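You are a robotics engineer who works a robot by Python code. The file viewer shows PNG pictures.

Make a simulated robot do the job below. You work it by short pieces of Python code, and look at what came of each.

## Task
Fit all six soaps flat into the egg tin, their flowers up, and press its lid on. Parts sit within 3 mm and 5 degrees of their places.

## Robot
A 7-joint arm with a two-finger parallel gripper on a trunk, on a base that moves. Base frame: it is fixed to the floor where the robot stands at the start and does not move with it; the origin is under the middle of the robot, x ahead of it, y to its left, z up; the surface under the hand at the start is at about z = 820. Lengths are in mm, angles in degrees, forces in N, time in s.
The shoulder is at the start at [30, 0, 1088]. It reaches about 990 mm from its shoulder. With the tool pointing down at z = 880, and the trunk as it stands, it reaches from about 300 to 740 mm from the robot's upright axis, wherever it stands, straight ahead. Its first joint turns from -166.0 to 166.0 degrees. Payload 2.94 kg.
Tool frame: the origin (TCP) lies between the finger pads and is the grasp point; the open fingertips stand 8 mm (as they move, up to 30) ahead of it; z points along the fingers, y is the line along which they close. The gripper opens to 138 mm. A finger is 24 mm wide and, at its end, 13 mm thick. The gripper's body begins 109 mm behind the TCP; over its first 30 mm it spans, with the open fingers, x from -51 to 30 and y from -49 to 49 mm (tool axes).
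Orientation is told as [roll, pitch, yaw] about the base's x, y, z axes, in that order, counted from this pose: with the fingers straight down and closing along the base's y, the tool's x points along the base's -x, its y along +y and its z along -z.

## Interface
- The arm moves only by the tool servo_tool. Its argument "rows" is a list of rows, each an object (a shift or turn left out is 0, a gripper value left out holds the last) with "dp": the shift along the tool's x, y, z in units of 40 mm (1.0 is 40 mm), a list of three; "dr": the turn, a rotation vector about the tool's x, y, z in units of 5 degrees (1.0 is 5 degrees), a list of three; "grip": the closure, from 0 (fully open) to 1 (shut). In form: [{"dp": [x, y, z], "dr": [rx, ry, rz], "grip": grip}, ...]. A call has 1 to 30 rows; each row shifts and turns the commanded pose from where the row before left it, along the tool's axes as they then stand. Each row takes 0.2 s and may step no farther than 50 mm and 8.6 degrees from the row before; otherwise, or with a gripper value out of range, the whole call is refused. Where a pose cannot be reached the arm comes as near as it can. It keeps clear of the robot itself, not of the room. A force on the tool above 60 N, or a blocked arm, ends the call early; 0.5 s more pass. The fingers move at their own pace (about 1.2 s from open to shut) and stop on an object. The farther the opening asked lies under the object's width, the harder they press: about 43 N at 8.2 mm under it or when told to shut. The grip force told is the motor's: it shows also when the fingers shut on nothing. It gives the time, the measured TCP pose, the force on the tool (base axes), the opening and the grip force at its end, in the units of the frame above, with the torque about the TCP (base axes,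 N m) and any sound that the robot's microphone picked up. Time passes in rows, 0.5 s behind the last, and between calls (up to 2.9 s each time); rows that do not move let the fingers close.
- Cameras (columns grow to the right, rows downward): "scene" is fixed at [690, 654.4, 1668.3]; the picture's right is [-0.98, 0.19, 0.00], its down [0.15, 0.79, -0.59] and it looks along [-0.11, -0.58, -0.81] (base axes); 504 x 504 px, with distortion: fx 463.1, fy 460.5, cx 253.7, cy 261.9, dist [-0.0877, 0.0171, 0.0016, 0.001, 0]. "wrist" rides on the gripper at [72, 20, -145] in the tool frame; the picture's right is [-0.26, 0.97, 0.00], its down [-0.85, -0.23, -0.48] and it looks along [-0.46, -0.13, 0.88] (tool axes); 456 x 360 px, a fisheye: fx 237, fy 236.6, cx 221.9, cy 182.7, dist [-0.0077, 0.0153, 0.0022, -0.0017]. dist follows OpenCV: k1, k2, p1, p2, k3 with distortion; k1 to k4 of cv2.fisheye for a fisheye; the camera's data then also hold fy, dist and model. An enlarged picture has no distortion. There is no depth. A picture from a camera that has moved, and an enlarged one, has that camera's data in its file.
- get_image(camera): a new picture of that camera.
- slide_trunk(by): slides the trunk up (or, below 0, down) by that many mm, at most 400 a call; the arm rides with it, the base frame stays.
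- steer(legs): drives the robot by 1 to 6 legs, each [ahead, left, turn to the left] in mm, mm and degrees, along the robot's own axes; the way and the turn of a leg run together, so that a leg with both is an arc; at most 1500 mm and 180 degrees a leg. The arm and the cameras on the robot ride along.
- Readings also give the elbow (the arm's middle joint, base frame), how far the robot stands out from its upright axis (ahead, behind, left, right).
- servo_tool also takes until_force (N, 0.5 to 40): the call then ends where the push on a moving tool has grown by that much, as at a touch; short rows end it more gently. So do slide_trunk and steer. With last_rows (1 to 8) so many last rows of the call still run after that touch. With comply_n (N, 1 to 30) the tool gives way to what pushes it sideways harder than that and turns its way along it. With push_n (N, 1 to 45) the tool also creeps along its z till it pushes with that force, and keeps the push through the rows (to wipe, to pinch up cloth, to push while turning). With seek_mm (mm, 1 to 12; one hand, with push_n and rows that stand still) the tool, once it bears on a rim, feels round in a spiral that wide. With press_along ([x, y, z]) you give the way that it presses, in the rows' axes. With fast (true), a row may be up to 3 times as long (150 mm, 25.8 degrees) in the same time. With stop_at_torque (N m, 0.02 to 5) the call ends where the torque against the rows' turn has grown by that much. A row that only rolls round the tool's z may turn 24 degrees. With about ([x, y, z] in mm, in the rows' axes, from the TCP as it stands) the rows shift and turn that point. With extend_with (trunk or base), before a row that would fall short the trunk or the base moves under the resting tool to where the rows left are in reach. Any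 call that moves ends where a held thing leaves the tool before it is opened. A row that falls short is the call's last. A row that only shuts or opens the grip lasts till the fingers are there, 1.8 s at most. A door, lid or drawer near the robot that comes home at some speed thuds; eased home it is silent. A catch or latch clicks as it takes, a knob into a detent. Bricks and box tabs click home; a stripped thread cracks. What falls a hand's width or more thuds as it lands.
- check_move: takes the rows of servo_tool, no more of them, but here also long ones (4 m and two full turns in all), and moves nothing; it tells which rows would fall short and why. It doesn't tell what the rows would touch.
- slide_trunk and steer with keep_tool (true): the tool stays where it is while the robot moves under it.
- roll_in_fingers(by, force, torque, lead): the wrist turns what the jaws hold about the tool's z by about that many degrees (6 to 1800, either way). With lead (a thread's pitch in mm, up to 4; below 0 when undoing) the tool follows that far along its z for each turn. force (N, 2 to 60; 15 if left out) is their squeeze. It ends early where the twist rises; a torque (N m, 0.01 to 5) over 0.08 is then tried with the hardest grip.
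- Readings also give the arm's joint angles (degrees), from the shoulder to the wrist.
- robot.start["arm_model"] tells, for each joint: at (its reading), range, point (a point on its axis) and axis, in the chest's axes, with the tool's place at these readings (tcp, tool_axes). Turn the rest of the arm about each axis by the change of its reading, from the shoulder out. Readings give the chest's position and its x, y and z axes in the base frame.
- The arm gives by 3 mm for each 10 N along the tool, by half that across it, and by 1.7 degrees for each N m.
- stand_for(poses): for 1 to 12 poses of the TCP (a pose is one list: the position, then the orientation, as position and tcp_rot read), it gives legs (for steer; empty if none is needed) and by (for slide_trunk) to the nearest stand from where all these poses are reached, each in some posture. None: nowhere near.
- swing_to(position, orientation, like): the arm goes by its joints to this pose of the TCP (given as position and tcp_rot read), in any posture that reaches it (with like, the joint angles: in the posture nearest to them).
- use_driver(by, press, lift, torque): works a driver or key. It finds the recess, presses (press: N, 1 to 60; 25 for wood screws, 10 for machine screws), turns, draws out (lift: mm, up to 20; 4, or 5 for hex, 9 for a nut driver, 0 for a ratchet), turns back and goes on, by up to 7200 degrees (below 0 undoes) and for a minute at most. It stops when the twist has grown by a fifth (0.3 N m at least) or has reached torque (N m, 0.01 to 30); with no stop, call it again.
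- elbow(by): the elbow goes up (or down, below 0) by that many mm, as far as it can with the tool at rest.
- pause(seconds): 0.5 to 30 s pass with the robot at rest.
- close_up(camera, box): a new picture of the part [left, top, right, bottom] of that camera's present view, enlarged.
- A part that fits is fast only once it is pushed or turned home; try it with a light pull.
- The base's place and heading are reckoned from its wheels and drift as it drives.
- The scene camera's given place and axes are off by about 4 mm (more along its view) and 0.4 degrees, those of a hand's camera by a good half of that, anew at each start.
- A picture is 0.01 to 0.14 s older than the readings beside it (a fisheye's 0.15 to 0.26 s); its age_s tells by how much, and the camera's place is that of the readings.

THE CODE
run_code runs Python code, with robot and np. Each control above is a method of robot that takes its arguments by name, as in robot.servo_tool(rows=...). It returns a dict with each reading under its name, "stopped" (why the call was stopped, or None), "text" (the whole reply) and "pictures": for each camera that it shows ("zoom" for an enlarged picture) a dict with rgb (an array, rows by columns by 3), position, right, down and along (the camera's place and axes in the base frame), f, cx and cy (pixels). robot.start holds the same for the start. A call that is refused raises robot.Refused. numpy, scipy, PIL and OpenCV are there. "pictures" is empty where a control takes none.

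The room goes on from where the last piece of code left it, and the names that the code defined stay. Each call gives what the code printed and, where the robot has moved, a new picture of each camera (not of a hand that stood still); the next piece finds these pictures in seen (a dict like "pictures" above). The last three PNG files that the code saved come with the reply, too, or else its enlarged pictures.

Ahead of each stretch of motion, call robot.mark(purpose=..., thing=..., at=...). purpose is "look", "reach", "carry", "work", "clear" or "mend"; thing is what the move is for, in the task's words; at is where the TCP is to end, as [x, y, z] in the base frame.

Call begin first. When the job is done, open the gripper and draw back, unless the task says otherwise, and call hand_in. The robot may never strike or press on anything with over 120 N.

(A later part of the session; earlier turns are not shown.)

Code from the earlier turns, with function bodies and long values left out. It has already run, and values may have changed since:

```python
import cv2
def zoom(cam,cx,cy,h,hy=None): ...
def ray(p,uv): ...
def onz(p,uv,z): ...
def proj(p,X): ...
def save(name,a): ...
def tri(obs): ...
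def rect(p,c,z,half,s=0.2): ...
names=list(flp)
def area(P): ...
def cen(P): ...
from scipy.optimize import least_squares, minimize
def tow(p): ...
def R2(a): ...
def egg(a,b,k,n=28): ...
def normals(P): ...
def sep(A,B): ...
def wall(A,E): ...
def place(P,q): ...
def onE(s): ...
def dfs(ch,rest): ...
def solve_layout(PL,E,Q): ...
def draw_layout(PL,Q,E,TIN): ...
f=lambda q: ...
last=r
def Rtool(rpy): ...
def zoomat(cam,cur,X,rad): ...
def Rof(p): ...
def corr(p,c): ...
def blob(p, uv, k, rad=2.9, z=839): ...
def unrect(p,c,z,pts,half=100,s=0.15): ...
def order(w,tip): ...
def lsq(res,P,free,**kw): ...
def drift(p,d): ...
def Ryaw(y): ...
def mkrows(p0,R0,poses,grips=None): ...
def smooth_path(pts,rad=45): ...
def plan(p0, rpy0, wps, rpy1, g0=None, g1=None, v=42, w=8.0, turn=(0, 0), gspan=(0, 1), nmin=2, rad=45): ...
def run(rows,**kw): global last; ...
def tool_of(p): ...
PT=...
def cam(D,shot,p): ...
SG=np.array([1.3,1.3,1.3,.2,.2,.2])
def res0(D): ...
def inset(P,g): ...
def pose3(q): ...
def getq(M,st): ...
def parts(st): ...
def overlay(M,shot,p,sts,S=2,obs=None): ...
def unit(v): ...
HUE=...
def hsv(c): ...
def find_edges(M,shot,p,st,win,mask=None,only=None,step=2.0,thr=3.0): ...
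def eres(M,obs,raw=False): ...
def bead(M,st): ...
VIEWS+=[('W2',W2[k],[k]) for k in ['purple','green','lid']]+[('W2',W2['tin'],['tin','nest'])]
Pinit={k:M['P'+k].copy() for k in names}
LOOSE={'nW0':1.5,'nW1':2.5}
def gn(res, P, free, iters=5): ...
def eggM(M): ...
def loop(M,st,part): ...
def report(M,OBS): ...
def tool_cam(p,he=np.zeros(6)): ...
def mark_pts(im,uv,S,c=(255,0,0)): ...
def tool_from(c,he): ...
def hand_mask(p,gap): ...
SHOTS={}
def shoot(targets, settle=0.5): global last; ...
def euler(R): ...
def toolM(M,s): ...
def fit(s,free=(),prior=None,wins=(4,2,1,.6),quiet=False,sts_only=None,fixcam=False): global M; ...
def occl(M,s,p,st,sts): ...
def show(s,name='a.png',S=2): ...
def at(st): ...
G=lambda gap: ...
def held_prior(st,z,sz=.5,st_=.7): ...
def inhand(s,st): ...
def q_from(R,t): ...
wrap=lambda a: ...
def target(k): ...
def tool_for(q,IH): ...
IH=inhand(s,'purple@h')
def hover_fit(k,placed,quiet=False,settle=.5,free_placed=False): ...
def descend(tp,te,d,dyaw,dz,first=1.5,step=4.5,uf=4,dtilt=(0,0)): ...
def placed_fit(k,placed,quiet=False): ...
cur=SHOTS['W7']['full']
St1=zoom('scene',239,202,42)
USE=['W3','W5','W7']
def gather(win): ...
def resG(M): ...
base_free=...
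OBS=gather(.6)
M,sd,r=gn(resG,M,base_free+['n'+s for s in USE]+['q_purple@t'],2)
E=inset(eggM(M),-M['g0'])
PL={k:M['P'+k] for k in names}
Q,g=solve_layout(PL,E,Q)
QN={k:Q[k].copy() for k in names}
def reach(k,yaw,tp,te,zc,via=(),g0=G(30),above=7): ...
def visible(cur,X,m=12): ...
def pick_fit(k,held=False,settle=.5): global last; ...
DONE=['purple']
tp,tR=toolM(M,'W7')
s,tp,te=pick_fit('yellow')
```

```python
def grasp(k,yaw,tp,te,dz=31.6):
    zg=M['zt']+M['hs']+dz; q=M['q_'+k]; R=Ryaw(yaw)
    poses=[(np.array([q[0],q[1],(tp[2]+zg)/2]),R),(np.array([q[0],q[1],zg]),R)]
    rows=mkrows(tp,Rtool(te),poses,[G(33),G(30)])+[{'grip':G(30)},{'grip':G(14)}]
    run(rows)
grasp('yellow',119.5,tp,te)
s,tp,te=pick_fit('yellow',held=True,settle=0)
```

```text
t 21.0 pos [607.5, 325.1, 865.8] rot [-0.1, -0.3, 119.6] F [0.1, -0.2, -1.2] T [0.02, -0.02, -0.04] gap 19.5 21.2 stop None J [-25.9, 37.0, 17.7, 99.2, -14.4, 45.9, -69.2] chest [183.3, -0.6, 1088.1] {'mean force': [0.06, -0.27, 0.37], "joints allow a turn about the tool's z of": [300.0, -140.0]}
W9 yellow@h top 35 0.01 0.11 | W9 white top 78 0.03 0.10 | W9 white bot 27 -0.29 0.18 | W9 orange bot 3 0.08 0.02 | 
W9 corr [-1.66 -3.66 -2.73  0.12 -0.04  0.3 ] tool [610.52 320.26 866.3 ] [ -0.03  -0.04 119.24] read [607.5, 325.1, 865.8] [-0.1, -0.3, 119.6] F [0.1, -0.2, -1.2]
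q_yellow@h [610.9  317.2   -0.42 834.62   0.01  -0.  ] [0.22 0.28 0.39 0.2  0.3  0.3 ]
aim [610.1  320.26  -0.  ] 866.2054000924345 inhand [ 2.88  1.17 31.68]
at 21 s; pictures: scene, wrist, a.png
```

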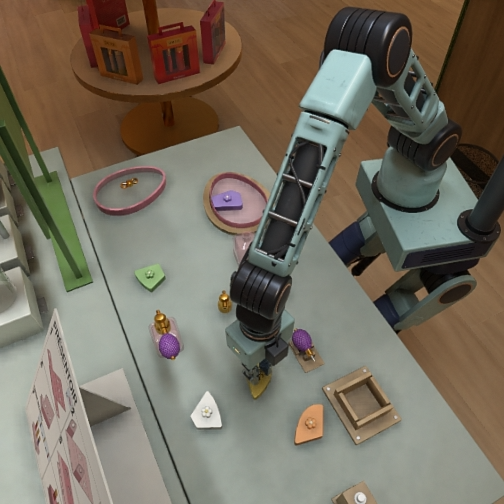

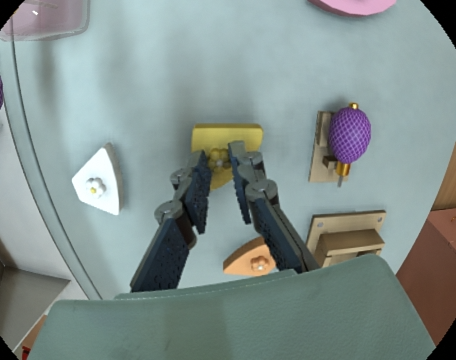

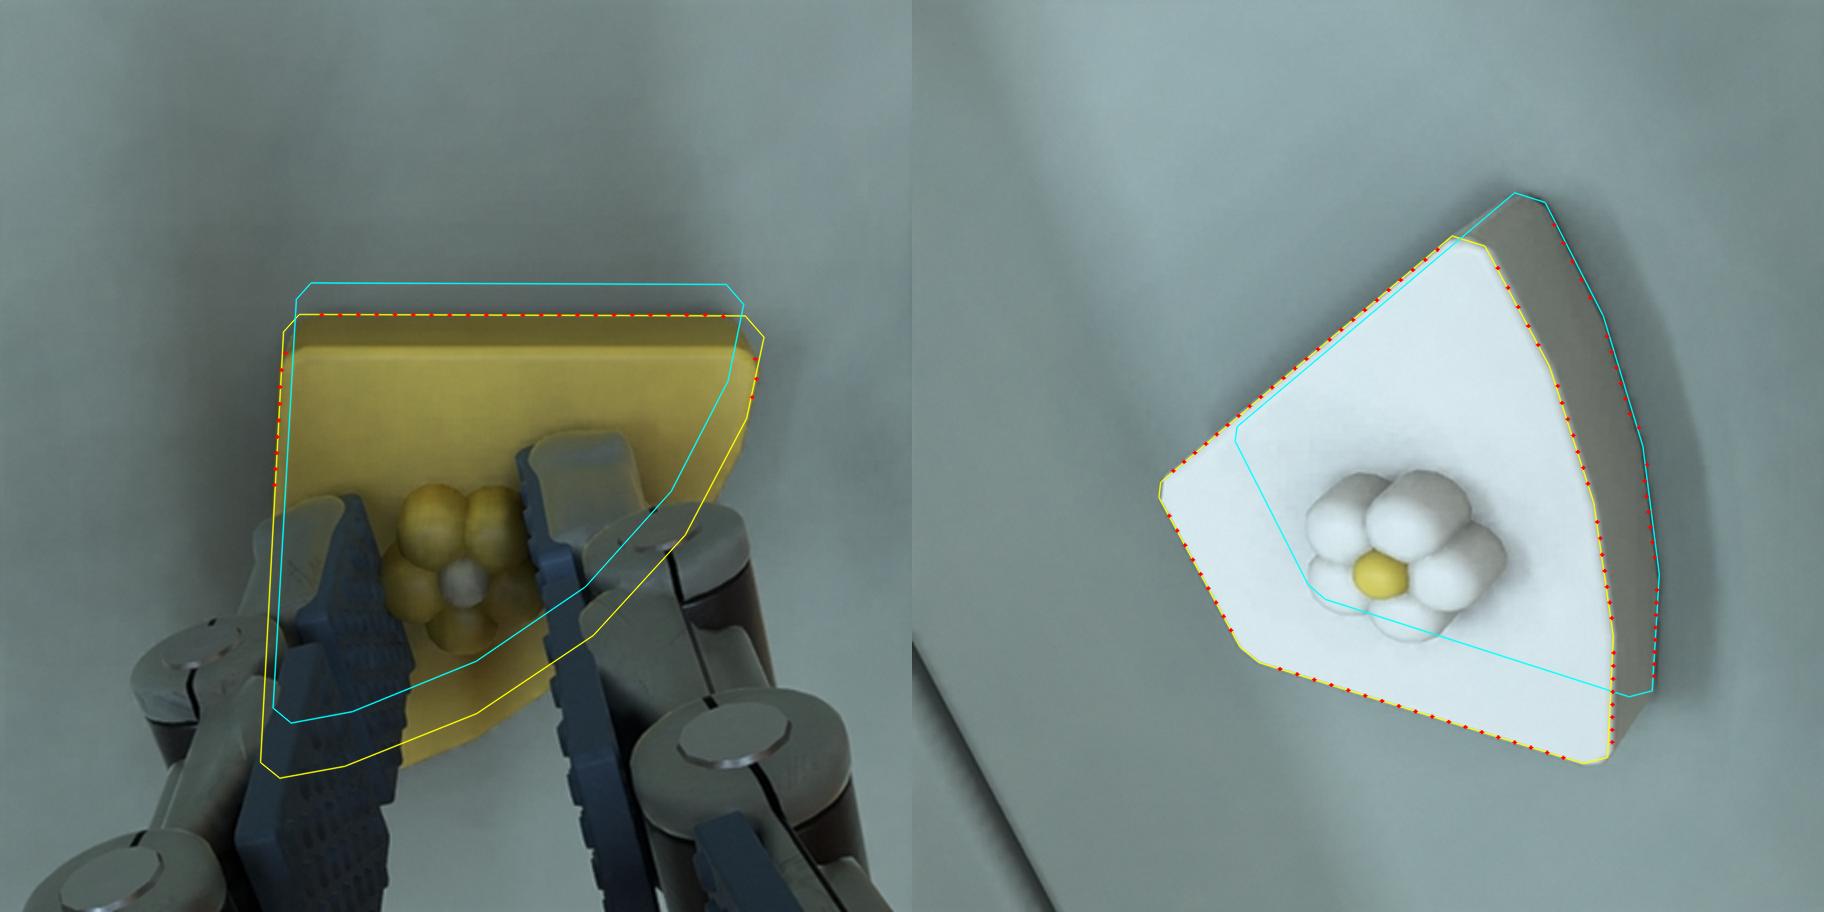

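```python
def fit(s,free=(),prior=None,wins=(4,2,1,.6),quiet=False,sts_only=None,fixcam=False):
    global M
    S=SHOTS[s]; masks=[hand_mask(p,S['gap']) for _,p,_ in S['V']]
    for win in wins:
        obs=[];bd=[]
        for (_,p,sts),mk in zip(S['V'],masks):
            for st in sts:
                if sts_only and st not in sts_only: continue
                k=st.split('@')[0]
                if win>1.5 and k=='tin': continue
                oo=find_edges(M,s,p,st,win,mask=mk|occl(M,s,p,st,sts))
                if win>1.7:
                    for o in oo:
                        j=o['fac']==1
                        for a in('idx','uv','d','fac','sig'): o[a]=o[a][j]
                obs+=[o for o in oo if len(o['idx'])]
                if k in names and st==sts[0] and win<=1.7:
                    c=cam(M,s,p); X=bead(M,st); uv=proj(c,X)[0]; pm=np.linalg.norm(proj(c,X+c['right'])[0]-uv)
                    try:
                        u=blob(c,uv,k,z=X[2])
                        if np.linalg.norm(u-uv)<pm*max(win,1): bd.append((p,st,u,pm))
                    except Exception: pass
        def res(M):
            a=M['n'+s]/[3,3,3,.15,.15,.15]
            if prior: a=np.r_[a,prior(M)]
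            return a,np.concatenate([x/ob['sig']/max(1,win) for x,ob in zip(eres(M,obs,True),obs)]+[(proj(cam(M,s,p),bead(M,st))[0]-u)/pm/.15 for p,st,u,pm in bd])
        M,sd,r=gn(res,M,([] if fixcam else ['n'+s])+list(free),2)
    S['obs']=obs; tp,tR=toolM(M,s)
    if not quiet:
        report(M,obs); print('beads',[(st,(proj(cam(M,s,p),bead(M,st))[0]-u)/pm) for p,st,u,pm in bd])
        print(s,'corr',M['n'+s],'tool',tp,euler(tR),'read',S['read']['position'],S['read']['tcp_rot'],'F',S['read'].get('mean force',S['read']['force']))
        for k in free: print(k,M[k],sd[k])
    return tp,euler(tR)
def held_refit(s,k):
    st=k+'@h'; M['q_'+st]=getq(M,k); M['n'+s]=M['nW%d'%(int(s[1:])-1)].copy()
    others=[x for _,_,sts in SHOTS[s]['V'] for x in sts if x!=st]
    if others: fit(s,wins=(1.6,1),quiet=True,sts_only=others)
    return fit(s,['q_'+st],lambda M:np.r_[(M['q_'+st]-getq(M,k))/[1.,1.,3,.2,.3,.3]],wins=(1.5,1,.6))
def pick_fit(k,held=False,settle=.5):
    global last
    if settle: last=robot.pause(seconds=settle)
    cur=robot.get_image(camera='wrist')['pictures']['wrist']
    st=k+'@h' if held else k
    T=[(at(k),52,[st])]+[(at(n),50,[n]) for n in names if n!=k and n not in DONE and visible(cur,at(n))]
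    if visible(cur,at('tin'),0): T.append((at('tin'),105,['tin','nest']+[n+'@t' for n in DONE]))
    if visible(cur,at('lid'),0): T.append((at('lid'),100,['lid']))
    s=shoot(T,0)
    tp,te=held_refit(s,k) if held else fit(s,wins=(6,4,2,1,.6))
    show(s); print('aim',M['q_'+k],M['zt']+M['hs']+31.6,'inhand',inhand(s,st)[1]); return s,tp,te
tp,te=held_refit(s,'yellow'); show(s); print(inhand(s,'yellow@h')[1])
def relayout(fixed):
    # the placed soaps stay; the rest get the widest gaps
    toT=lambda q:np.r_[R2(-M['q_tin'][2])@(q[:2]-M['q_tin'][:2]),q[2]-M['q_tin'][2]]
    fr=[k for k in names if k not in fixed]; Qf={k:toT(M['q_'+k+'@t']) for k in fixed}
    def polys(x): return {**{k:place(M['P'+k],Qf[k]) for k in fixed},**{k:place(M['P'+k],x[3*i:3*i+3]) for i,k in enumerate(fr)}}
    x0=np.concatenate([QN[k] for k in fr]); Ps=polys(x0); ax=[]
    for i,a in enumerate(names):
        for b in names[:i]:
            if (a in fixed and b in fixed) or sep(Ps[a],Ps[b])>10: continue
            n,d=normals(Ps[a]); s1=((Ps[b]@n.T).min(0)-d); n,d=normals(Ps[b]); s2=((Ps[a]@n.T).min(0)-d)
            ax.append((a,b,s1.argmax()) if s1.max()>s2.max() else (b,a,s2.argmax()))
    def gaps(x):
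        Ps=polys(x); o=[wall(Ps[k],E) for k in fr]
        for a,b,e in ax:
            n,d=normals(Ps[a]); o.append(Ps[b]@n[e]-d[e])
        return np.concatenate(o)
    from scipy.special import logsumexp
    r=minimize(lambda x:logsumexp(-gaps(x)*5),x0,method='BFGS')
    for i,k in enumerate(fr): Q[k]=r.x[3*i:3*i+3]; print(k,target(k),'vs nominal',Q[k]-QN[k])
    Ps=polys(r.x); print({k:wall(Ps[k],E).min().round(2).item() for k in fr},{a[:2]+'-'+b[:2]:sep(Ps[a],Ps[b]).round(2).item() for a,b,_ in ax})
St1=zoom('scene',239,202,42)
def scene_fit(p,placed,apply=False):
    global M
    M2=dict(M); sts=['tin','nest']+[k+'@t' for k in placed]
    for win in(1.2,.7):
        obs=[o for st in sts for o in find_edges(M2,'S',p,st,win,mask=occl(M2,'S',p,st,sts),only=['top'] if '@' in st else None)]
        res=lambda X:(np.concatenate([(X['q_'+st]-M['q_'+st])/1. for st in sts]),np.concatenate([x/ob['sig'] for x,ob in zip(eres(X,obs,True),obs)]))
        M2,sd,r=gn(res,M2,['q_'+st for st in sts],2)
    report(M2,obs)
    for st in sts: print(st,M2['q_'+st],M2['q_'+st]-M['q_'+st])
    if apply: M=M2
    return M2
M2=scene_fit(St1,['purple'])
relayout(['purple'])
```

```text
W9 yellow@h top 37 0.07 0.03 | W9 yellow@h bot 23 -0.11 0.02 | W9 white top 78 0.02 0.10 | W9 white bot 27 -0.32 0.19 | W9 orange bot 3 0.02 0.03 | 
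beads [('yellow@h', array([-0.14,  0.18])), ('white', array([-0.21,  0.04])), ('orange', array([-0.01,  0.04]))]
W9 corr [-1.87 -4.2  -2.75  0.04  0.01  0.19] tool [610.67 320.02 866.16] [ -0.06  -0.12 119.36] read [607.5, 325.1, 865.8] [-0.1, -0.3, 119.6] F [0.06, -0.27, 0.37]
q_yellow@h [610.48 320.67  -0.12 834.64   0.24   0.03] [0.18 0.14 0.24 0.18 0.25 0.29]
[-0.59 -0.12 31.53]
S tin ti 147 0.06 0.15 | S tin to 84 0.07 0.24 | S tin tf 88 0.06 0.04 | S nest no 173 -0.03 0.10 | S purple@t top 78 0.06 0.11 | 
tin [ 574.89 -136.1   -74.75] [-0.03 -0.08 -0.09]
nest [ 574.85 -135.95  -74.54] [-0.01  0.02  0.07]
purple@t [ 598.98 -133.44    6.06] [ 0.3  -0.78  0.44]
green [ 535.27 -132.55  162.39] vs nominal [ 0.19  0.2  -0.01]
pink [544.16 -82.06  15.16] vs nominal [-0.14 -0.43  0.21]
yellow [ 596.48  -84.32 -104.86] vs nominal [-0.63 -0.58  0.73]
white [ 559.46 -181.16   34.12] vs nominal [-0.08  0.41  0.5 ]
orange [ 605.37 -185.52    9.86] vs nominal [-0.76  0.14  0.59]
{'green': 1.45, 'pink': 0.85, 'yellow': 1.2, 'white': 1.59, 'orange': 1.59} {'gr-pu': 1.39, 'pu-pi': 0.8, 'pi-gr': 1.45, 'pu-ye': 1.08, 'pi-ye': 1.42, 'pu-wh': 1.79, 'gr-wh': 1.53, 'pu-or': 1.57, 'or-wh': 1.53}
at 21 s; pictures: a.png
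```

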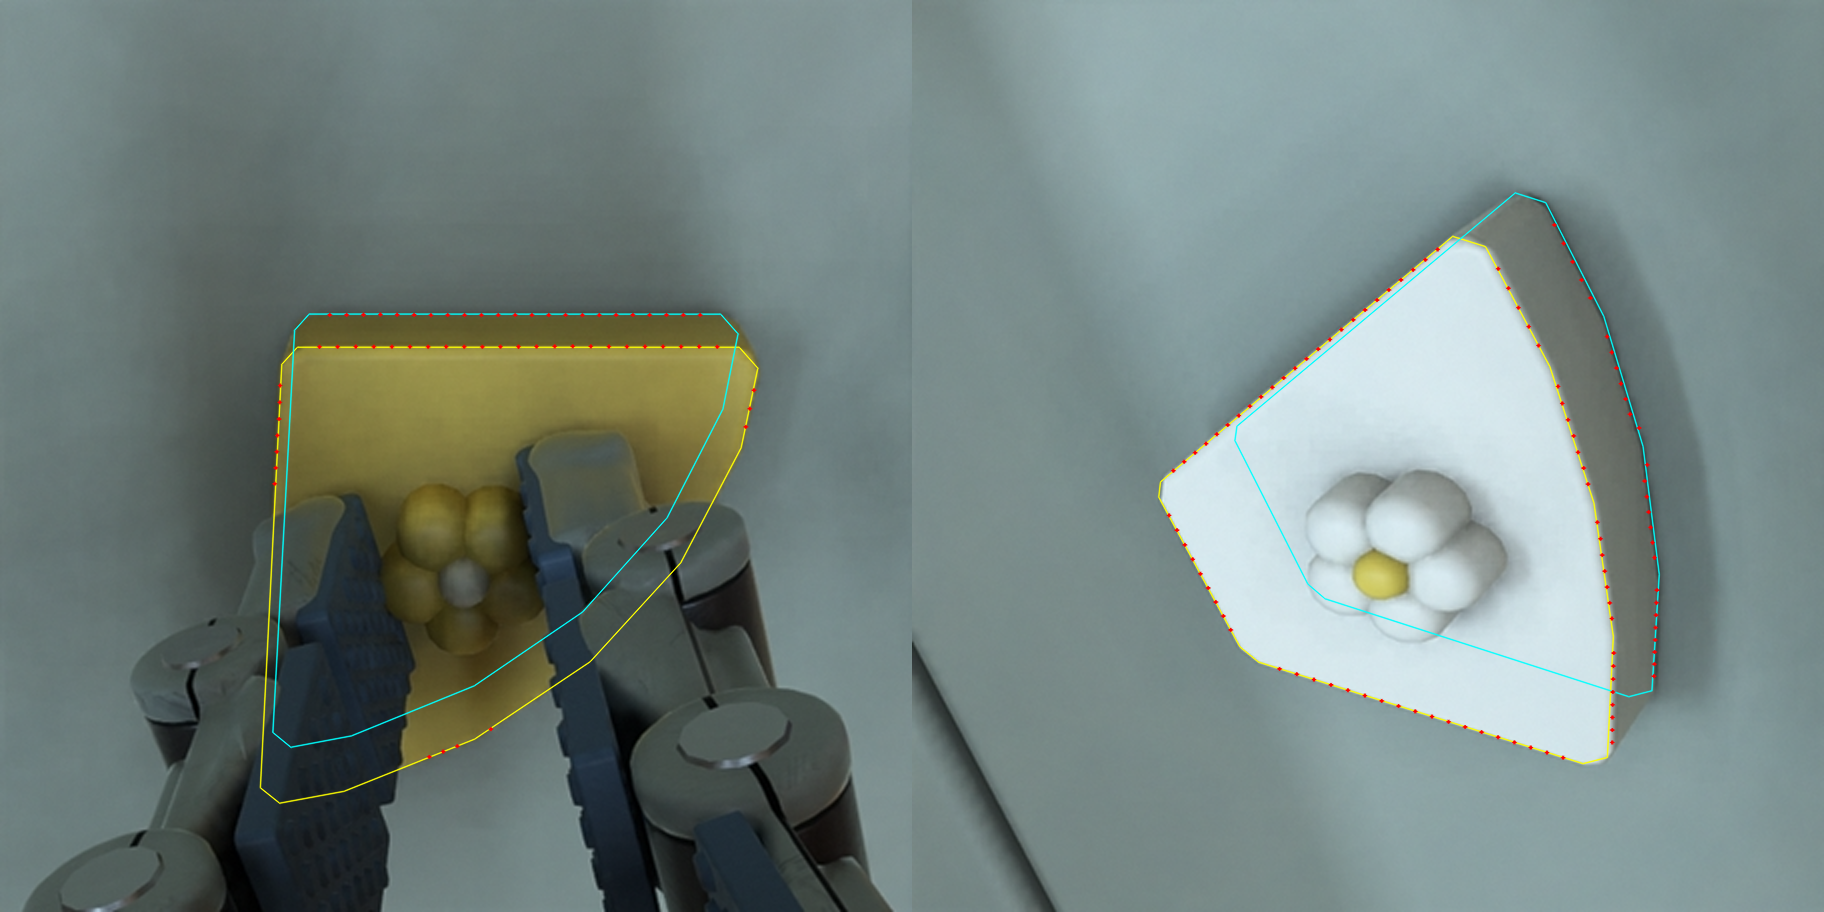

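```python
def carry(k,s,tp,te,zc,via=(),off=(0,0),SC=1.004):
    global IH
    M['q_'+k+'@h'][4:]=0; IH=inhand(s,k+'@h')
    q=np.r_[target(k),M['zr']+M['hs']+5.5,0,0]; q[:2]+=off
    tg,eg=tool_for(q,IH); tg[:2]=tp[:2]+(tg[:2]-tp[:2])*SC
    eg[2]=te[2]+wrap(q[2]-M['q_'+k+'@h'][2]); print('to',tg,eg)
    rows,_=plan(tp,te,[[tp[0],tp[1],zc]]+[[*v,zc] for v in via]+[[tg[0],tg[1],zc],tg],eg,v=42,w=8.4,turn=(20,25),rad=50)
    c=robot.check_move(rows=rows)['text']; print(len(rows),c); assert c.startswith('every row')
    robot.mark(purpose='carry',thing=k+' soap',at=[float(tg[0]),float(tg[1]),float(tg[2]-21.8)])
    run(rows)
def hover_fit(k,quiet=False,settle=.5,free_placed=True):
    st=k+'@h'; c=np.r_[target(k)[:2],850]; pl=[n+'@t' for n in DONE]
    s=shoot([(c,55,[st,'tin','nest']+pl),(at('tin'),112,['tin','nest',st]+pl)]+[(at(n),45,[n,st]+[x for x in pl if x!=n]+['tin','nest']) for n in pl],settle)
    cur=SHOTS[s]['full']
    for n in ['lid']+[n for n in names if n not in DONE and n!=k]:
        if visible(cur,at(n),5) or (n=='lid' and visible(cur,at(n)-[60,0,0],5)): SHOTS[s]['V'].append((s,zoomat('wrist',cur,at(n),100 if n=='lid' else 50),[n]))
    tp,tR=toolM(M,s); M['q_'+st]=q_from(tR@IH[0],tp+tR@IH[1])
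    fit(s,wins=(5,3,1.6,1),quiet=True,sts_only=['nest','tin'])
    tp,tR=toolM(M,s); M['q_'+st]=q_from(tR@IH[0],tp+tR@IH[1])
    q0={n:M['q_'+n].copy() for n in pl} if free_placed else {}
    def pr(M):
        tp,tR=toolM(M,s); q=q_from(tR@IH[0],tp+tR@IH[1]); d=M['q_'+st]-q; d[2]=wrap(d[2])
        return np.concatenate([d/[.4,.4,.6,.3,.6,.6]]+[(M['q_'+n]-q0[n])/.5 for n in q0])
    tp,te=fit(s,['q_'+st]+['q_'+n for n in q0],pr,wins=(1.,.7,.5),quiet=quiet); show(s)
    q=M['q_'+st]; err=q[:3]-target(k); err[2]=wrap(err[2])
    print('ERR',err,'bottom over rim %.2f'%(q[3]-M['hs']-M['zr']),'over floor %.2f'%(q[3]-M['hs']-M['zr']+M['ht']),'tilt',q[4:],'inhand',inhand(s,st)[1],'wall gap',wall(place(M['P'+k],q[:3]),place(E,M['q_tin'])).min().round(2),{n:sep(place(M['P'+k],q[:3]),place(M['P'+n],M['q_'+n+'@t'][:3])).round(2).item() for n in DONE})
    return s,tp,te
def occl(M,s,p,st,sts):
    m=np.zeros(p['rgb'].shape[:2],np.uint8); c=cam(M,s,p)
    for o in sts:
        k=o.split('@')[0]
        if o==st or k not in names: continue
        if '@h' in o or (st=='tin' and '@t' in o):
            X=np.r_[loop(M,o,'top')[0],loop(M,o,'bot')[0]] if getq(M,o)[3]>M['zr']+4 else loop(M,o,'top')[0]
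            cv2.fillConvexPoly(m,cv2.convexHull(np.clip(proj(c,X),-2e4,2e4).astype(np.int32)),1)
    return cv2.dilate(m,np.ones((3,3)))>0
_fe=find_edges
def find_edges(M,shot,p,st,win,mask=None,only=None,**kw):
    out=_fe(M,shot,p,st,win,mask,only,**kw)
    if '@' in st and st.split('@')[0] in names and np.linalg.norm(getq(M,st)[:2]-M['q_tin'][:2])<90:
        C=cam(M,shot,p); Ew=place(E,M['q_tin']); low=getq(M,st)[3]<M['zr']+10
        for o in out:
            if o['pt']=='bot' and low:   # drop bottom edges hidden by the wall or by other soaps
                j=wall(onz(C,o['uv'],M['zr'])[:,:2],Ew)>.8
                for n in DONE:
                    if n+'@t'!=st: j&=wall(onz(C,o['uv'],M['zr']-1)[:,:2],place(M['P'+n],M['q_'+n+'@t'][:3]))<-.8
                for a in('idx','uv','d','fac','sig'): o[a]=o[a][j]
    return [o for o in out if len(o['idx'])]
carry('yellow',s,tp,te,975,off=(-1,0))
s,tp,te=hover_fit('yellow')
```

```text
to [594.74 -85.95 896.02] [-0.06 -0.12 14.63]
16 every row is in reach
t 24.7 pos [594.0, -82.6, 896.4] rot [0.1, -0.2, 14.9] F [-0.3, 0.3, -0.9] T [-0.02, 0.0, 0.01] gap 19.5 20.8 stop None J [4.4, 18.3, -8.9, 123.3, 4.7, 38.6, -31.3] chest [183.3, -0.6, 1088.1] {"joints allow a turn about the tool's z of": [260.0, -200.0]}
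W10 yellow@h top 33 0.04 0.05 | W10 yellow@h bot 2 -0.15 0.00 | W10 tin ti 2 -0.14 0.02 | W10 tin to 10 0.08 0.27 | W10 tin tf 12 -0.14 0.01 | W10 nest no 32 0.03 0.03 | W10 purple@t top 13 0.06 0.07 | W10 purple@t bot 18 0.01 0.08 | W10 tin ti 79 0.05 0.09 | W10 tin to 96 0.07 0.32 | W10 tin tf 105 0.03 0.23 | W10 nest no 188 -0.03 0.11 | W10 yellow@h top 37 0.04 0.08 | W10 yellow@h bot 1 -0.05 0.00 | W10 purple@t top 49 0.01 0.25 | W10 purple@t bot 17 0.15 0.09 | W10 purple@t top 49 0.05 0.11 | W10 purple@t bot 20 0.04 0.11 | W10 yellow@h top 10 0.05 0.02 | W10 tin ti 14 0.01 0.02 | W10 tin to 14 0.05 0.03 | W10 tin tf 13 -0.01 0.01 | W10 nest no 11 0.07 0.02 | W10 lid lo 37 -0.03 0.04 | W10 lid li 27 0.01 0.02 | W10 lid lb 18 -0.11 0.02 | W10 pink top 59 0.05 0.07 | W10 pink bot 25 0.21 0.02 | 
beads [('yellow@h', array([-0.33, -0.45])), ('purple@t', array([-0.03,  0.07])), ('pink', array([-0.  ,  0.02]))]
W10 corr [ 0.37  0.84  1.15 -0.11  0.1   0.08] tool [596.54 -83.37 895.26] [ 0.07 -0.15 14.68] read [593.8, -82.6, 896.1] [0.1, -0.2, 15.0] F [0.26, 0.43, -0.47]
q_yellow@h [ 597.11  -83.3  -104.69  863.99    0.17   -0.38] [0.11 0.1  0.24 0.24 0.55 0.36]
q_purple@t [ 598.64 -133.03    5.38] [0.06 0.05 0.15]
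ERR [0.63 1.01 0.17] bottom over rim 5.00 over floor 21.34 tilt [ 0.17 -0.38] inhand [-0.49 -0.12 31.26] wall gap 0.17 {'purple': 2.36}
at 25 s; pictures: scene, wrist, a.png
```

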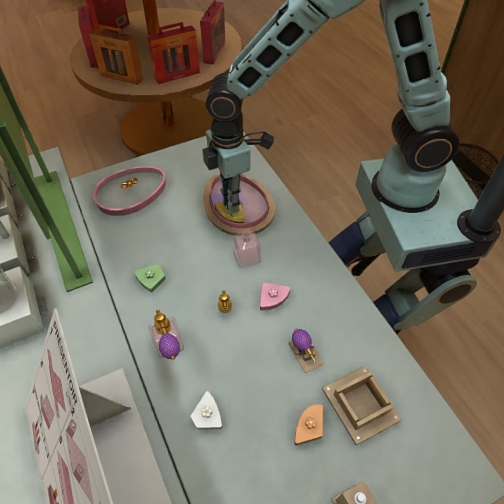

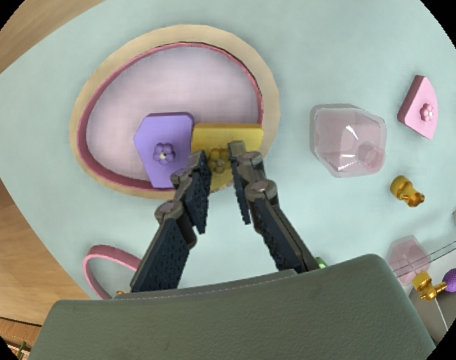

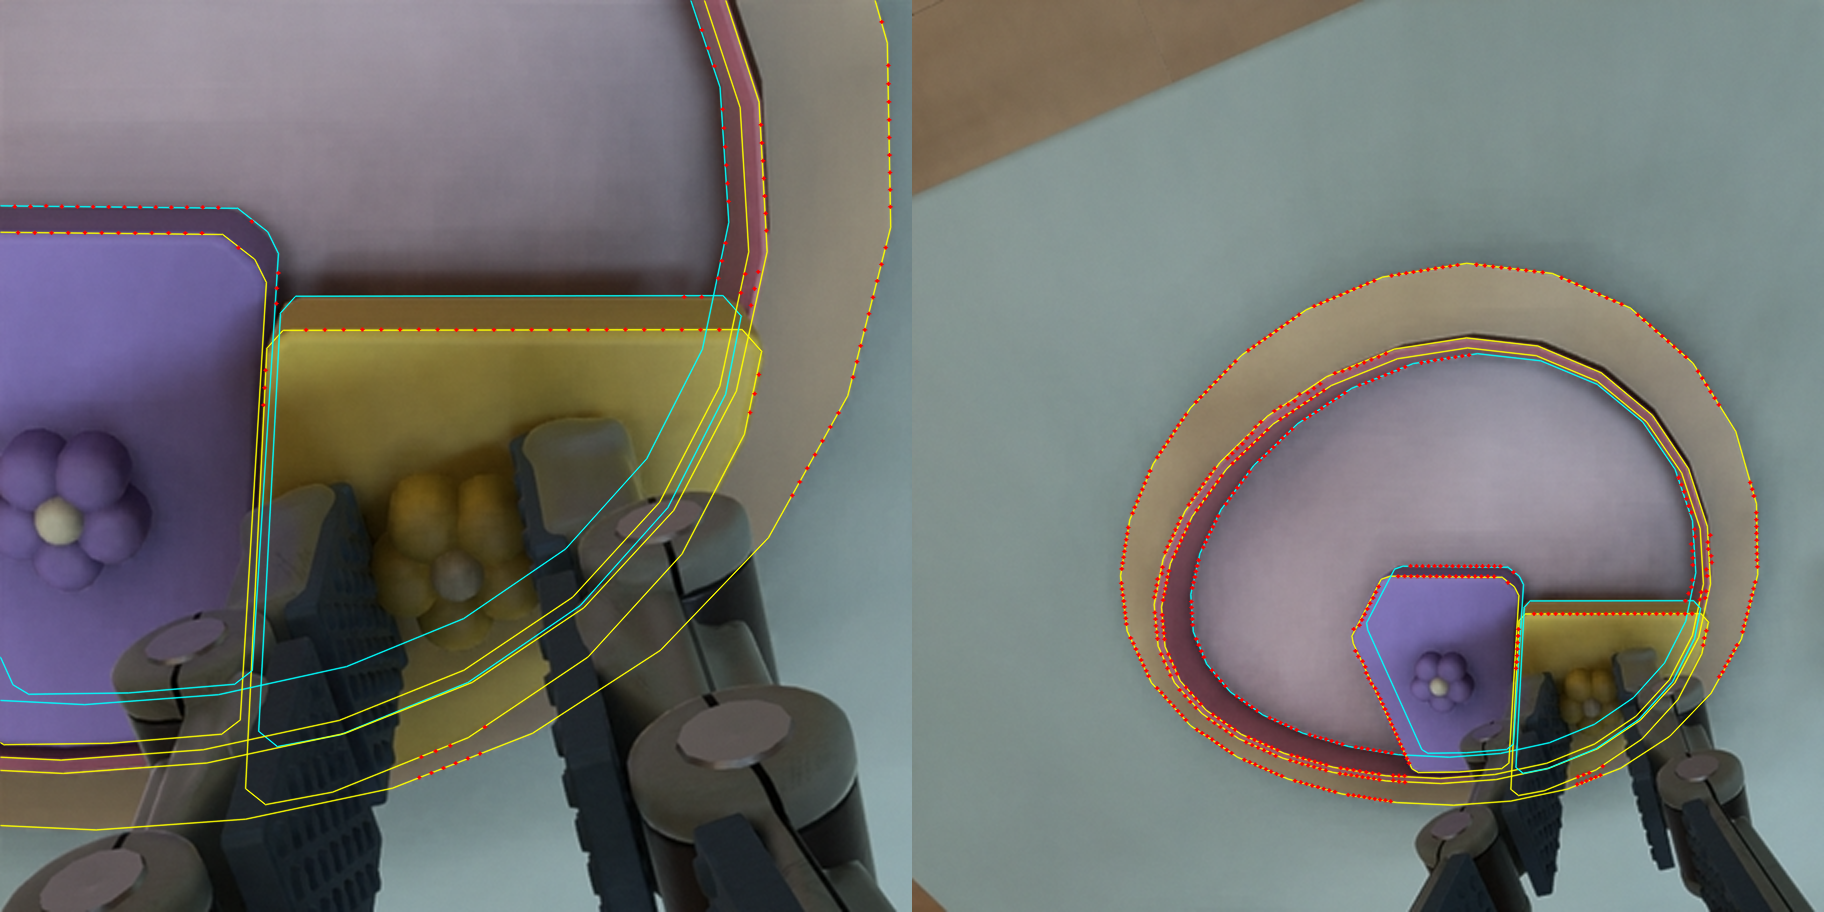

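```python
HUE['yellow']=(30,68)
relayout(DONE)
e=M['q_yellow@h'][:3]-target('yellow'); print(e)
descend(tp,te,-e[:2]+[-0.5,0],-e[2],19.3,first=2.5)
s,tp,te=hover_fit('yellow')
```

```text
green [ 535.24 -132.46  162.21] vs nominal [ 0.1   0.2  -0.19]
pink [544.35 -82.04  14.91] vs nominal [-0.11 -0.24 -0.04]
yellow [ 596.68  -84.58 -105.15] vs nominal [-0.32 -0.45  0.44]
white [ 559.32 -181.14   33.91] vs nominal [-0.13  0.29  0.29]
orange [ 605.25 -185.75    9.54] vs nominal [-0.56 -0.04  0.27]
{'green': 1.41, 'pink': 0.94, 'yellow': 1.35, 'white': 1.55, 'orange': 1.61} {'gr-pu': 1.37, 'pu-pi': 0.89, 'pi-gr': 1.47, 'pu-ye': 1.2, 'pi-ye': 1.43, 'pu-wh': 1.53, 'gr-wh': 1.52, 'pu-or': 1.5, 'or-wh': 1.51}
[0.43 1.28 0.46]
t 26.7 pos [594.2, -82.2, 875.7] rot [0.1, -0.2, 14.4] F [0.4, 0.1, -0.1] T [0.01, 0.0, -0.01] gap 19.5 20.9 stop None J [4.9, 20.8, -8.6, 124.1, 5.5, 35.4, -31.7] chest [183.3, -0.5, 1088.1] {"joints allow a turn about the tool's z of": [250.0, -200.0]}
W11 yellow@h top 37 0.01 0.08 | W11 yellow@h bot 23 -0.13 0.11 | W11 tin ti 10 -0.17 0.12 | W11 tin to 18 -0.38 0.23 | W11 tin tf 10 -0.20 0.01 | W11 nest no 31 0.06 0.06 | W11 purple@t top 13 0.05 0.04 | W11 purple@t bot 17 0.03 0.07 | W11 tin ti 83 0.08 0.21 | W11 tin to 96 0.07 0.33 | W11 tin tf 97 0.05 0.09 | W11 nest no 192 -0.01 0.12 | W11 yellow@h top 37 0.18 0.17 | W11 yellow@h bot 23 0.37 0.30 | W11 purple@t top 49 0.10 0.26 | W11 purple@t bot 18 0.14 0.23 | W11 purple@t top 49 0.04 0.12 | W11 purple@t bot 18 -0.03 0.08 | W11 yellow@h top 13 0.02 0.05 | W11 yellow@h bot 6 -0.14 0.00 | W11 tin ti 15 -0.01 0.02 | W11 tin to 14 0.14 0.04 | W11 tin tf 14 -0.01 0.02 | W11 nest no 14 0.07 0.01 | W11 pink top 59 0.05 0.07 | W11 pink bot 25 0.18 0.02 | 
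beads [('yellow@h', array([-0.29, -0.39])), ('purple@t', array([-0.12,  0.08])), ('pink', array([0.  , 0.03]))]
W11 corr [-0.48  1.48  0.52 -0.09  0.13  0.01] tool [596.18 -84.28 875.86] [ 0.03 -0.1  14.21] read [594.4, -82.6, 875.7] [0.1, -0.2, 14.4] F [0.27, -0.76, -0.72]
q_yellow@h [ 596.78  -84.26 -105.19  844.55    0.03   -0.22] [0.1  0.08 0.22 0.23 0.54 0.31]
q_purple@t [ 598.68 -132.98    5.53] [0.07 0.05 0.16]
ERR [ 0.1   0.33 -0.03] bottom over rim -14.45 over floor 1.89 tilt [ 0.03 -0.22] inhand [-0.53 -0.15 31.32] wall gap 1.0 {'purple': 1.58}
at 27 s; pictures: scene, wrist, a.png
```

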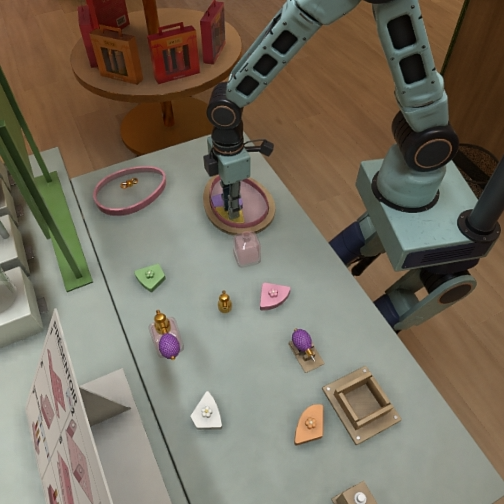

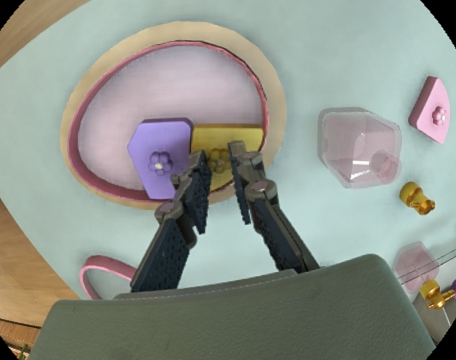

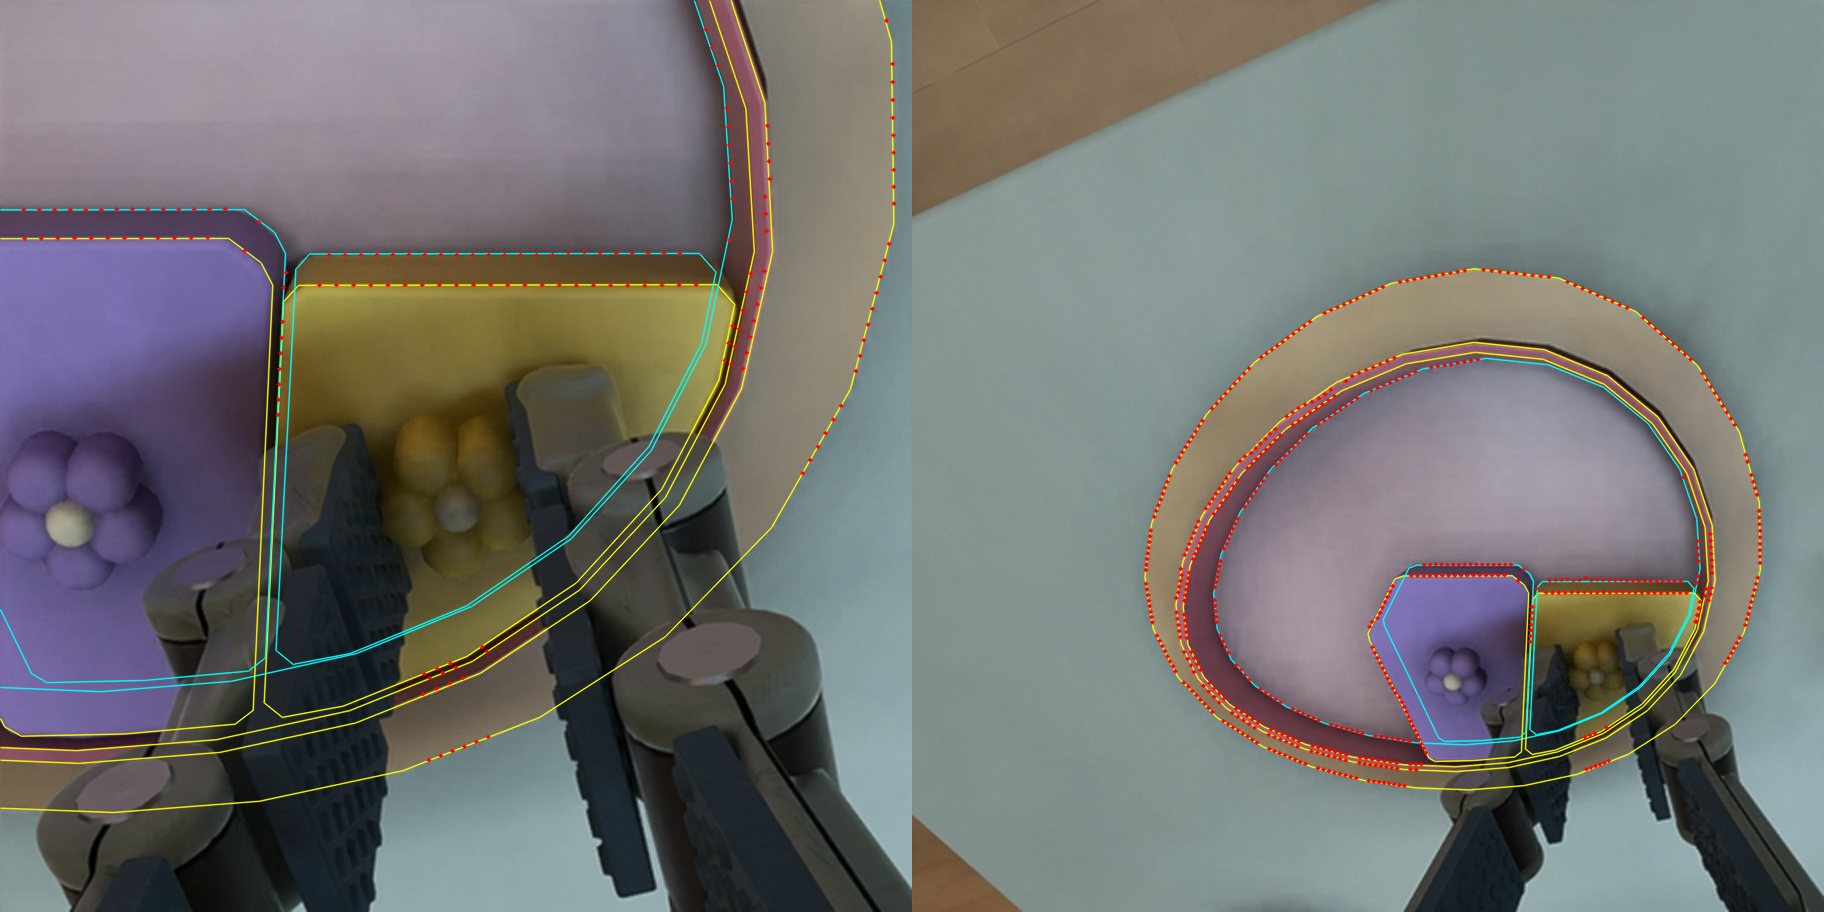

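```python
def placed_fit(k,quiet=False):
    st=k+'@t'; M['q_'+st]=M['q_'+k+'@h'][:3].copy()
    if k not in DONE: DONE.append(k)
    pl=[n+'@t' for n in DONE]
    s=shoot([(at(st),55,[st,'tin','nest']+pl[:-1]),(at('tin'),108,['tin','nest']+pl)]+[(at(n),45,[n]+[x for x in pl if x!=n]+['tin','nest']) for n in pl[:-1]],.5)
    cur=SHOTS[s]['full']; M['n'+s]=M['nW%d'%(int(s[1:])-1)].copy()
    for n in ['lid']+[n for n in names if n not in DONE]:
        if visible(cur,at(n),5) or (n=='lid' and visible(cur,at(n)-[60,0,0],5)): SHOTS[s]['V'].append((s,zoomat('wrist',cur,at(n),100 if n=='lid' else 50),[n]))
    fit(s,wins=(1.6,1),quiet=True,sts_only=['nest','tin'])
    q0={n:M['q_'+n].copy() for n in pl}
    pr=lambda M:np.concatenate([(M['q_'+n]-q0[n])/1. for n in q0])
    tp,te=fit(s,['q_'+n for n in q0],pr,wins=(1,.6,.5),quiet=quiet); show(s)
    for n in DONE:
        e=M['q_'+n+'@t']-np.r_[place(QN[n][None,:2],M['q_tin'])[0],QN[n][2]+M['q_tin'][2]]; e[2]=wrap(e[2]); print(n,M['q_'+n+'@t'],'off nominal',e,'wall',wall(place(M['P'+n],M['q_'+n+'@t']),place(E,M['q_tin'])).min().round(2))
    return s,tp,te
def release(k,tp):
    robot.mark(purpose='clear',thing=k+' soap',at=[float(tp[0]),float(tp[1]),915])
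    run([{'grip':G(29)}])
descend(tp,te,[0.1,-0.2],0,3.2,first=1.2,step=1,uf=2.5)
release('yellow',tp)
s,tp,te=placed_fit('yellow')
```

```text
t 28.6 pos [593.8, -83.1, 873.0] rot [0.0, -0.2, 14.4] F [-0.1, -1.1, 0.7] T [0.06, 0.03, 0.01] gap 19.5 20.6 stop stopped in row 3: the force on the tool changed by as much as was asked; the commanded pose now lies on the row's line, as far along as the tool got J [5.0, 21.0, -8.5, 124.1, 5.6, 35.0, -31.8] chest [183.3, -0.6, 1088.1] {"joints allow a turn about the tool's z of": [250.0, -200.0], 'stopped in row 3': "the force on the tool changed by as much as was asked; the commanded pose now lies on the row's line, as far along as the tool got"}
t 29.1 pos [593.8, -83.1, 873.0] rot [0.0, -0.2, 14.4] F [0.2, 0.3, -0.2] T [0.01, 0.01, -0.01] gap 29.5 0.1 stop None J [5.0, 21.0, -8.5, 124.1, 5.6, 35.0, -31.8] chest [183.3, -0.6, 1088.1] {'mean force': [0.04, 0.21, 0.05], "joints allow a turn about the tool's z of": [250.0, -200.0]}
W12 yellow@t top 45 0.13 0.07 | W12 yellow@t bot 23 -0.14 0.06 | W12 tin ti 13 -0.18 0.12 | W12 tin to 24 0.02 0.07 | W12 tin tf 3 -0.06 0.03 | W12 nest no 22 -0.13 0.03 | W12 purple@t top 13 0.05 0.04 | W12 purple@t bot 17 -0.05 0.15 | W12 tin ti 83 0.28 0.17 | W12 tin to 96 -0.11 0.17 | W12 tin tf 98 0.22 0.25 | W12 nest no 190 0.13 0.24 | W12 purple@t top 45 0.02 0.25 | W12 purple@t bot 18 0.01 0.24 | W12 yellow@t top 44 0.11 0.16 | W12 yellow@t bot 23 0.07 0.09 | W12 purple@t top 45 0.04 0.12 | W12 purple@t bot 19 0.16 0.14 | W12 yellow@t top 16 0.09 0.10 | W12 yellow@t bot 6 -0.07 0.03 | W12 tin ti 15 0.01 0.09 | W12 tin to 15 0.13 0.06 | W12 tin tf 14 -0.01 0.03 | W12 nest no 14 0.09 0.05 | W12 pink top 59 0.11 0.10 | W12 pink bot 25 0.24 0.02 | 
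beads [('yellow@t', array([-0.26, -0.15])), ('purple@t', array([-0.1 ,  0.02])), ('pink', array([-0.03,  0.08]))]
W12 corr [-0.94  1.76 -0.01 -0.3   0.06  0.02] tool [595.71 -84.62 874.25] [-0.   -0.4  14.14] read [593.8, -83.1, 873.0] [0.0, -0.2, 14.4] F [0.18, 0.25, -0.03]
q_purple@t [ 598.5  -132.44    5.44] [0.07 0.06 0.2 ]
q_yellow@t [ 596.67  -83.64 -104.84] [0.06 0.07 0.14]
purple [ 598.5  -132.44    5.44] off nominal [-0.19  1.42  0.25] wall 1.12
yellow [ 596.67  -83.64 -104.84] off nominal [-0.52  1.13  0.75] wall 0.51
at 30 s; pictures: scene, wrist, a.png
```

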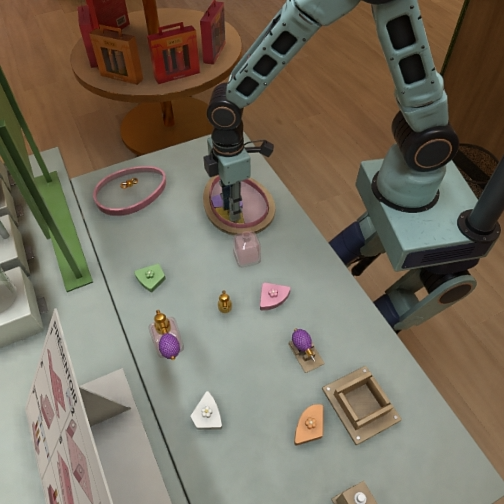

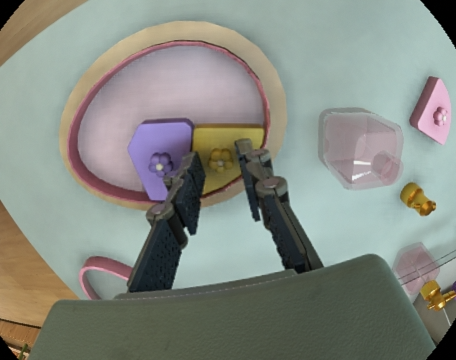

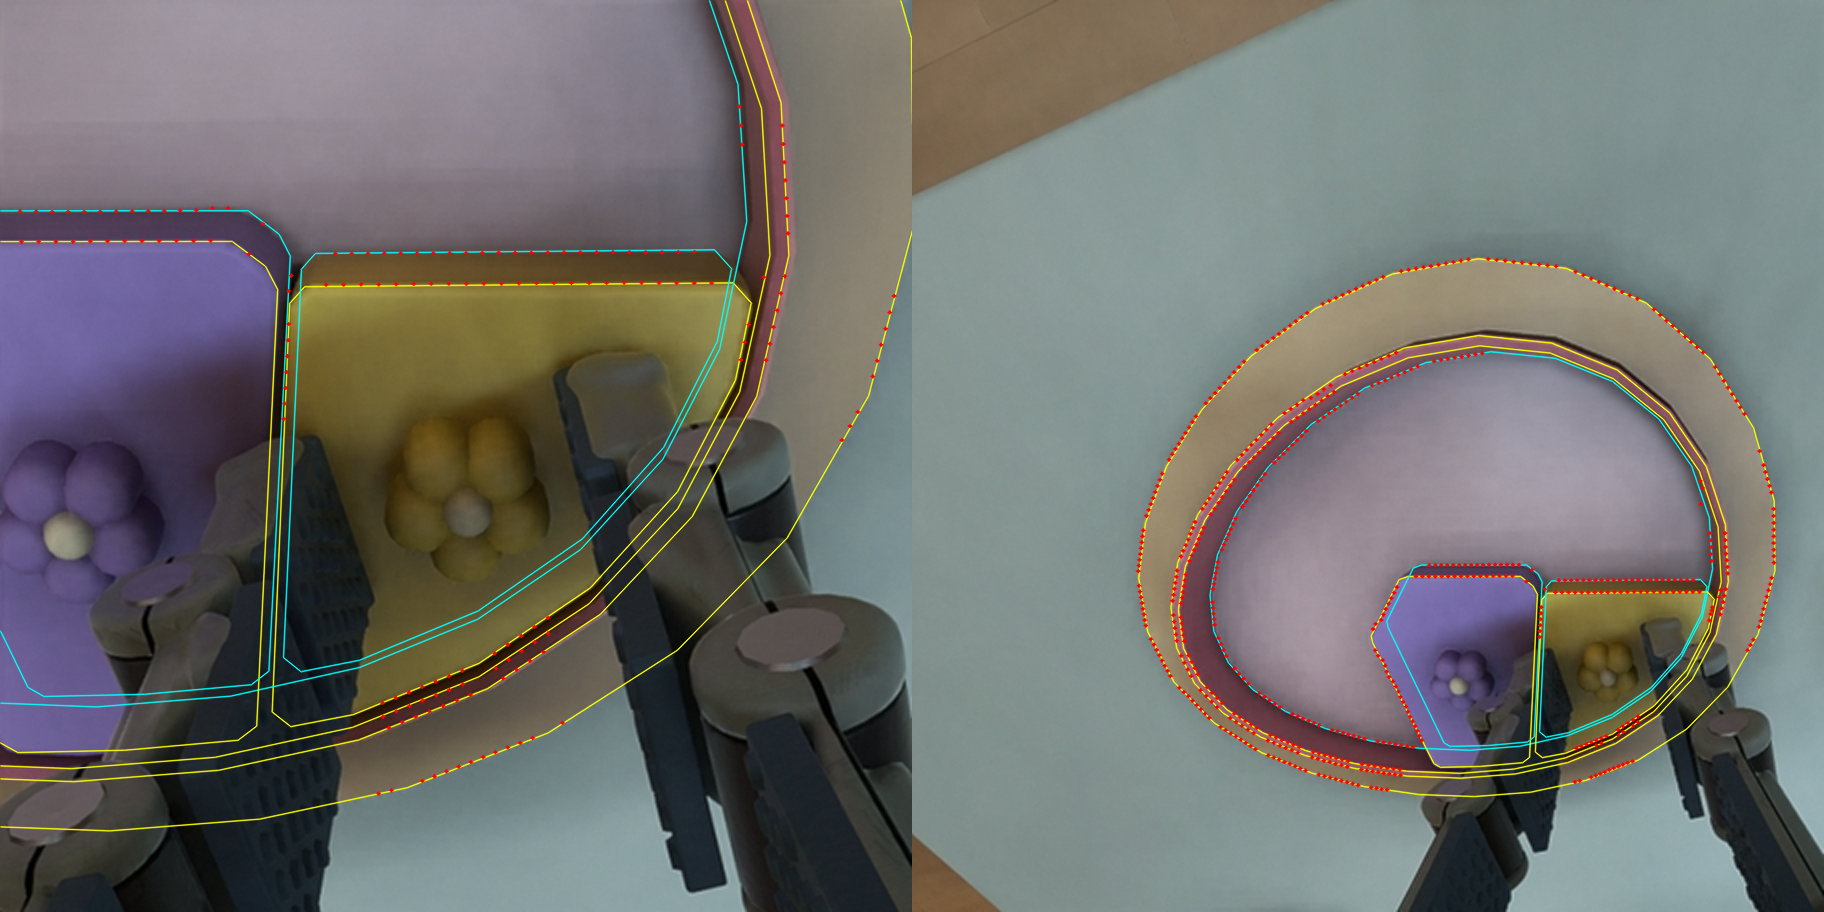

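```python
q0={n:M['q_'+n].copy() for n in ['tin','purple@t','yellow@t']}
tp,te=fit(s,['q_'+n for n in q0],lambda M:np.concatenate([(M['q_'+n]-q0[n])/1. for n in q0]),wins=(1,.6,.5))
print(inhand(s,'yellow@t')[1])
reach('pink',-35,tp,te,962,g0=G(29))
s,tp,te=pick_fit('pink')
St1=zoom('scene',239,202,42); save('b.png',overlay(M,'S',St1,['purple@t','yellow@t'],2))
```

```text
W12 yellow@t top 45 0.10 0.05 | W12 yellow@t bot 23 -0.12 0.03 | W12 tin ti 15 -0.09 0.19 | W12 tin to 24 -0.14 0.06 | W12 tin tf 10 -0.54 0.34 | W12 nest no 21 0.06 0.08 | W12 purple@t top 13 0.01 0.04 | W12 purple@t bot 17 -0.00 0.15 | W12 tin ti 82 0.14 0.15 | W12 tin to 97 0.07 0.21 | W12 tin tf 97 0.11 0.17 | W12 nest no 190 0.02 0.09 | W12 purple@t top 45 -0.01 0.23 | W12 purple@t bot 18 0.05 0.22 | W12 yellow@t top 45 0.09 0.15 | W12 yellow@t bot 23 0.09 0.06 | W12 purple@t top 45 0.03 0.13 | W12 purple@t bot 19 0.19 0.15 | W12 yellow@t top 16 0.07 0.06 | W12 yellow@t bot 6 -0.09 0.02 | W12 tin ti 15 0.07 0.07 | W12 tin to 16 0.05 0.08 | W12 tin tf 14 0.10 0.01 | W12 nest no 14 0.15 0.03 | W12 pink top 59 0.04 0.07 | W12 pink bot 25 0.14 0.02 | 
beads [('yellow@t', array([-0.3, -0.2])), ('purple@t', array([-0.08,  0.  ])), ('pink', array([0.01, 0.02]))]
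W12 corr [-0.36  3.    0.36 -0.    0.01 -0.08] tool [596.22 -84.21 874.13] [-0.02 -0.08 14.21] read [593.8, -83.1, 873.0] [0.0, -0.2, 14.4] F [0.18, 0.25, -0.03]
q_tin [ 575.26 -135.5   -74.46] [0.06 0.06 0.08]
q_purple@t [ 598.9  -132.02    5.56] [0.08 0.07 0.2 ]
q_yellow@t [ 596.95  -83.31 -104.89] [0.07 0.08 0.14]
[-0.88  0.7  31.48]
11 every row is in reach
t 32.3 pos [542.5, 150.1, 872.2] rot [0.0, -0.3, -34.5] F [0.2, -0.2, 0.1] T [0.03, -0.05, 0.02] gap 37.2 0.1 stop None J [-25.4, 17.8, -1.0, 129.3, 0.3, 32.7, 58.9] chest [183.2, -0.5, 1088.1] {"joints allow a turn about the tool's z of": [170.0, -290.0]}
W13 pink top 25 -0.01 0.08 | W13 pink bot 24 -0.14 0.30 | 
beads []
W13 corr [  2.08   1.91 -11.14  -0.04   0.     0.03] tool [541.47 152.25 883.58] [ -0.12  -0.03 -34.66] read [542.7, 150.0, 872.4] [0.0, -0.3, -34.5] F [0.17, -0.11, -0.07]
aim [546.08 148.96  -0.28] 866.2054000924345 inhand [-5.64  0.02 48.97]
at 33 s; pictures: scene, wrist, a.png, b.png
```

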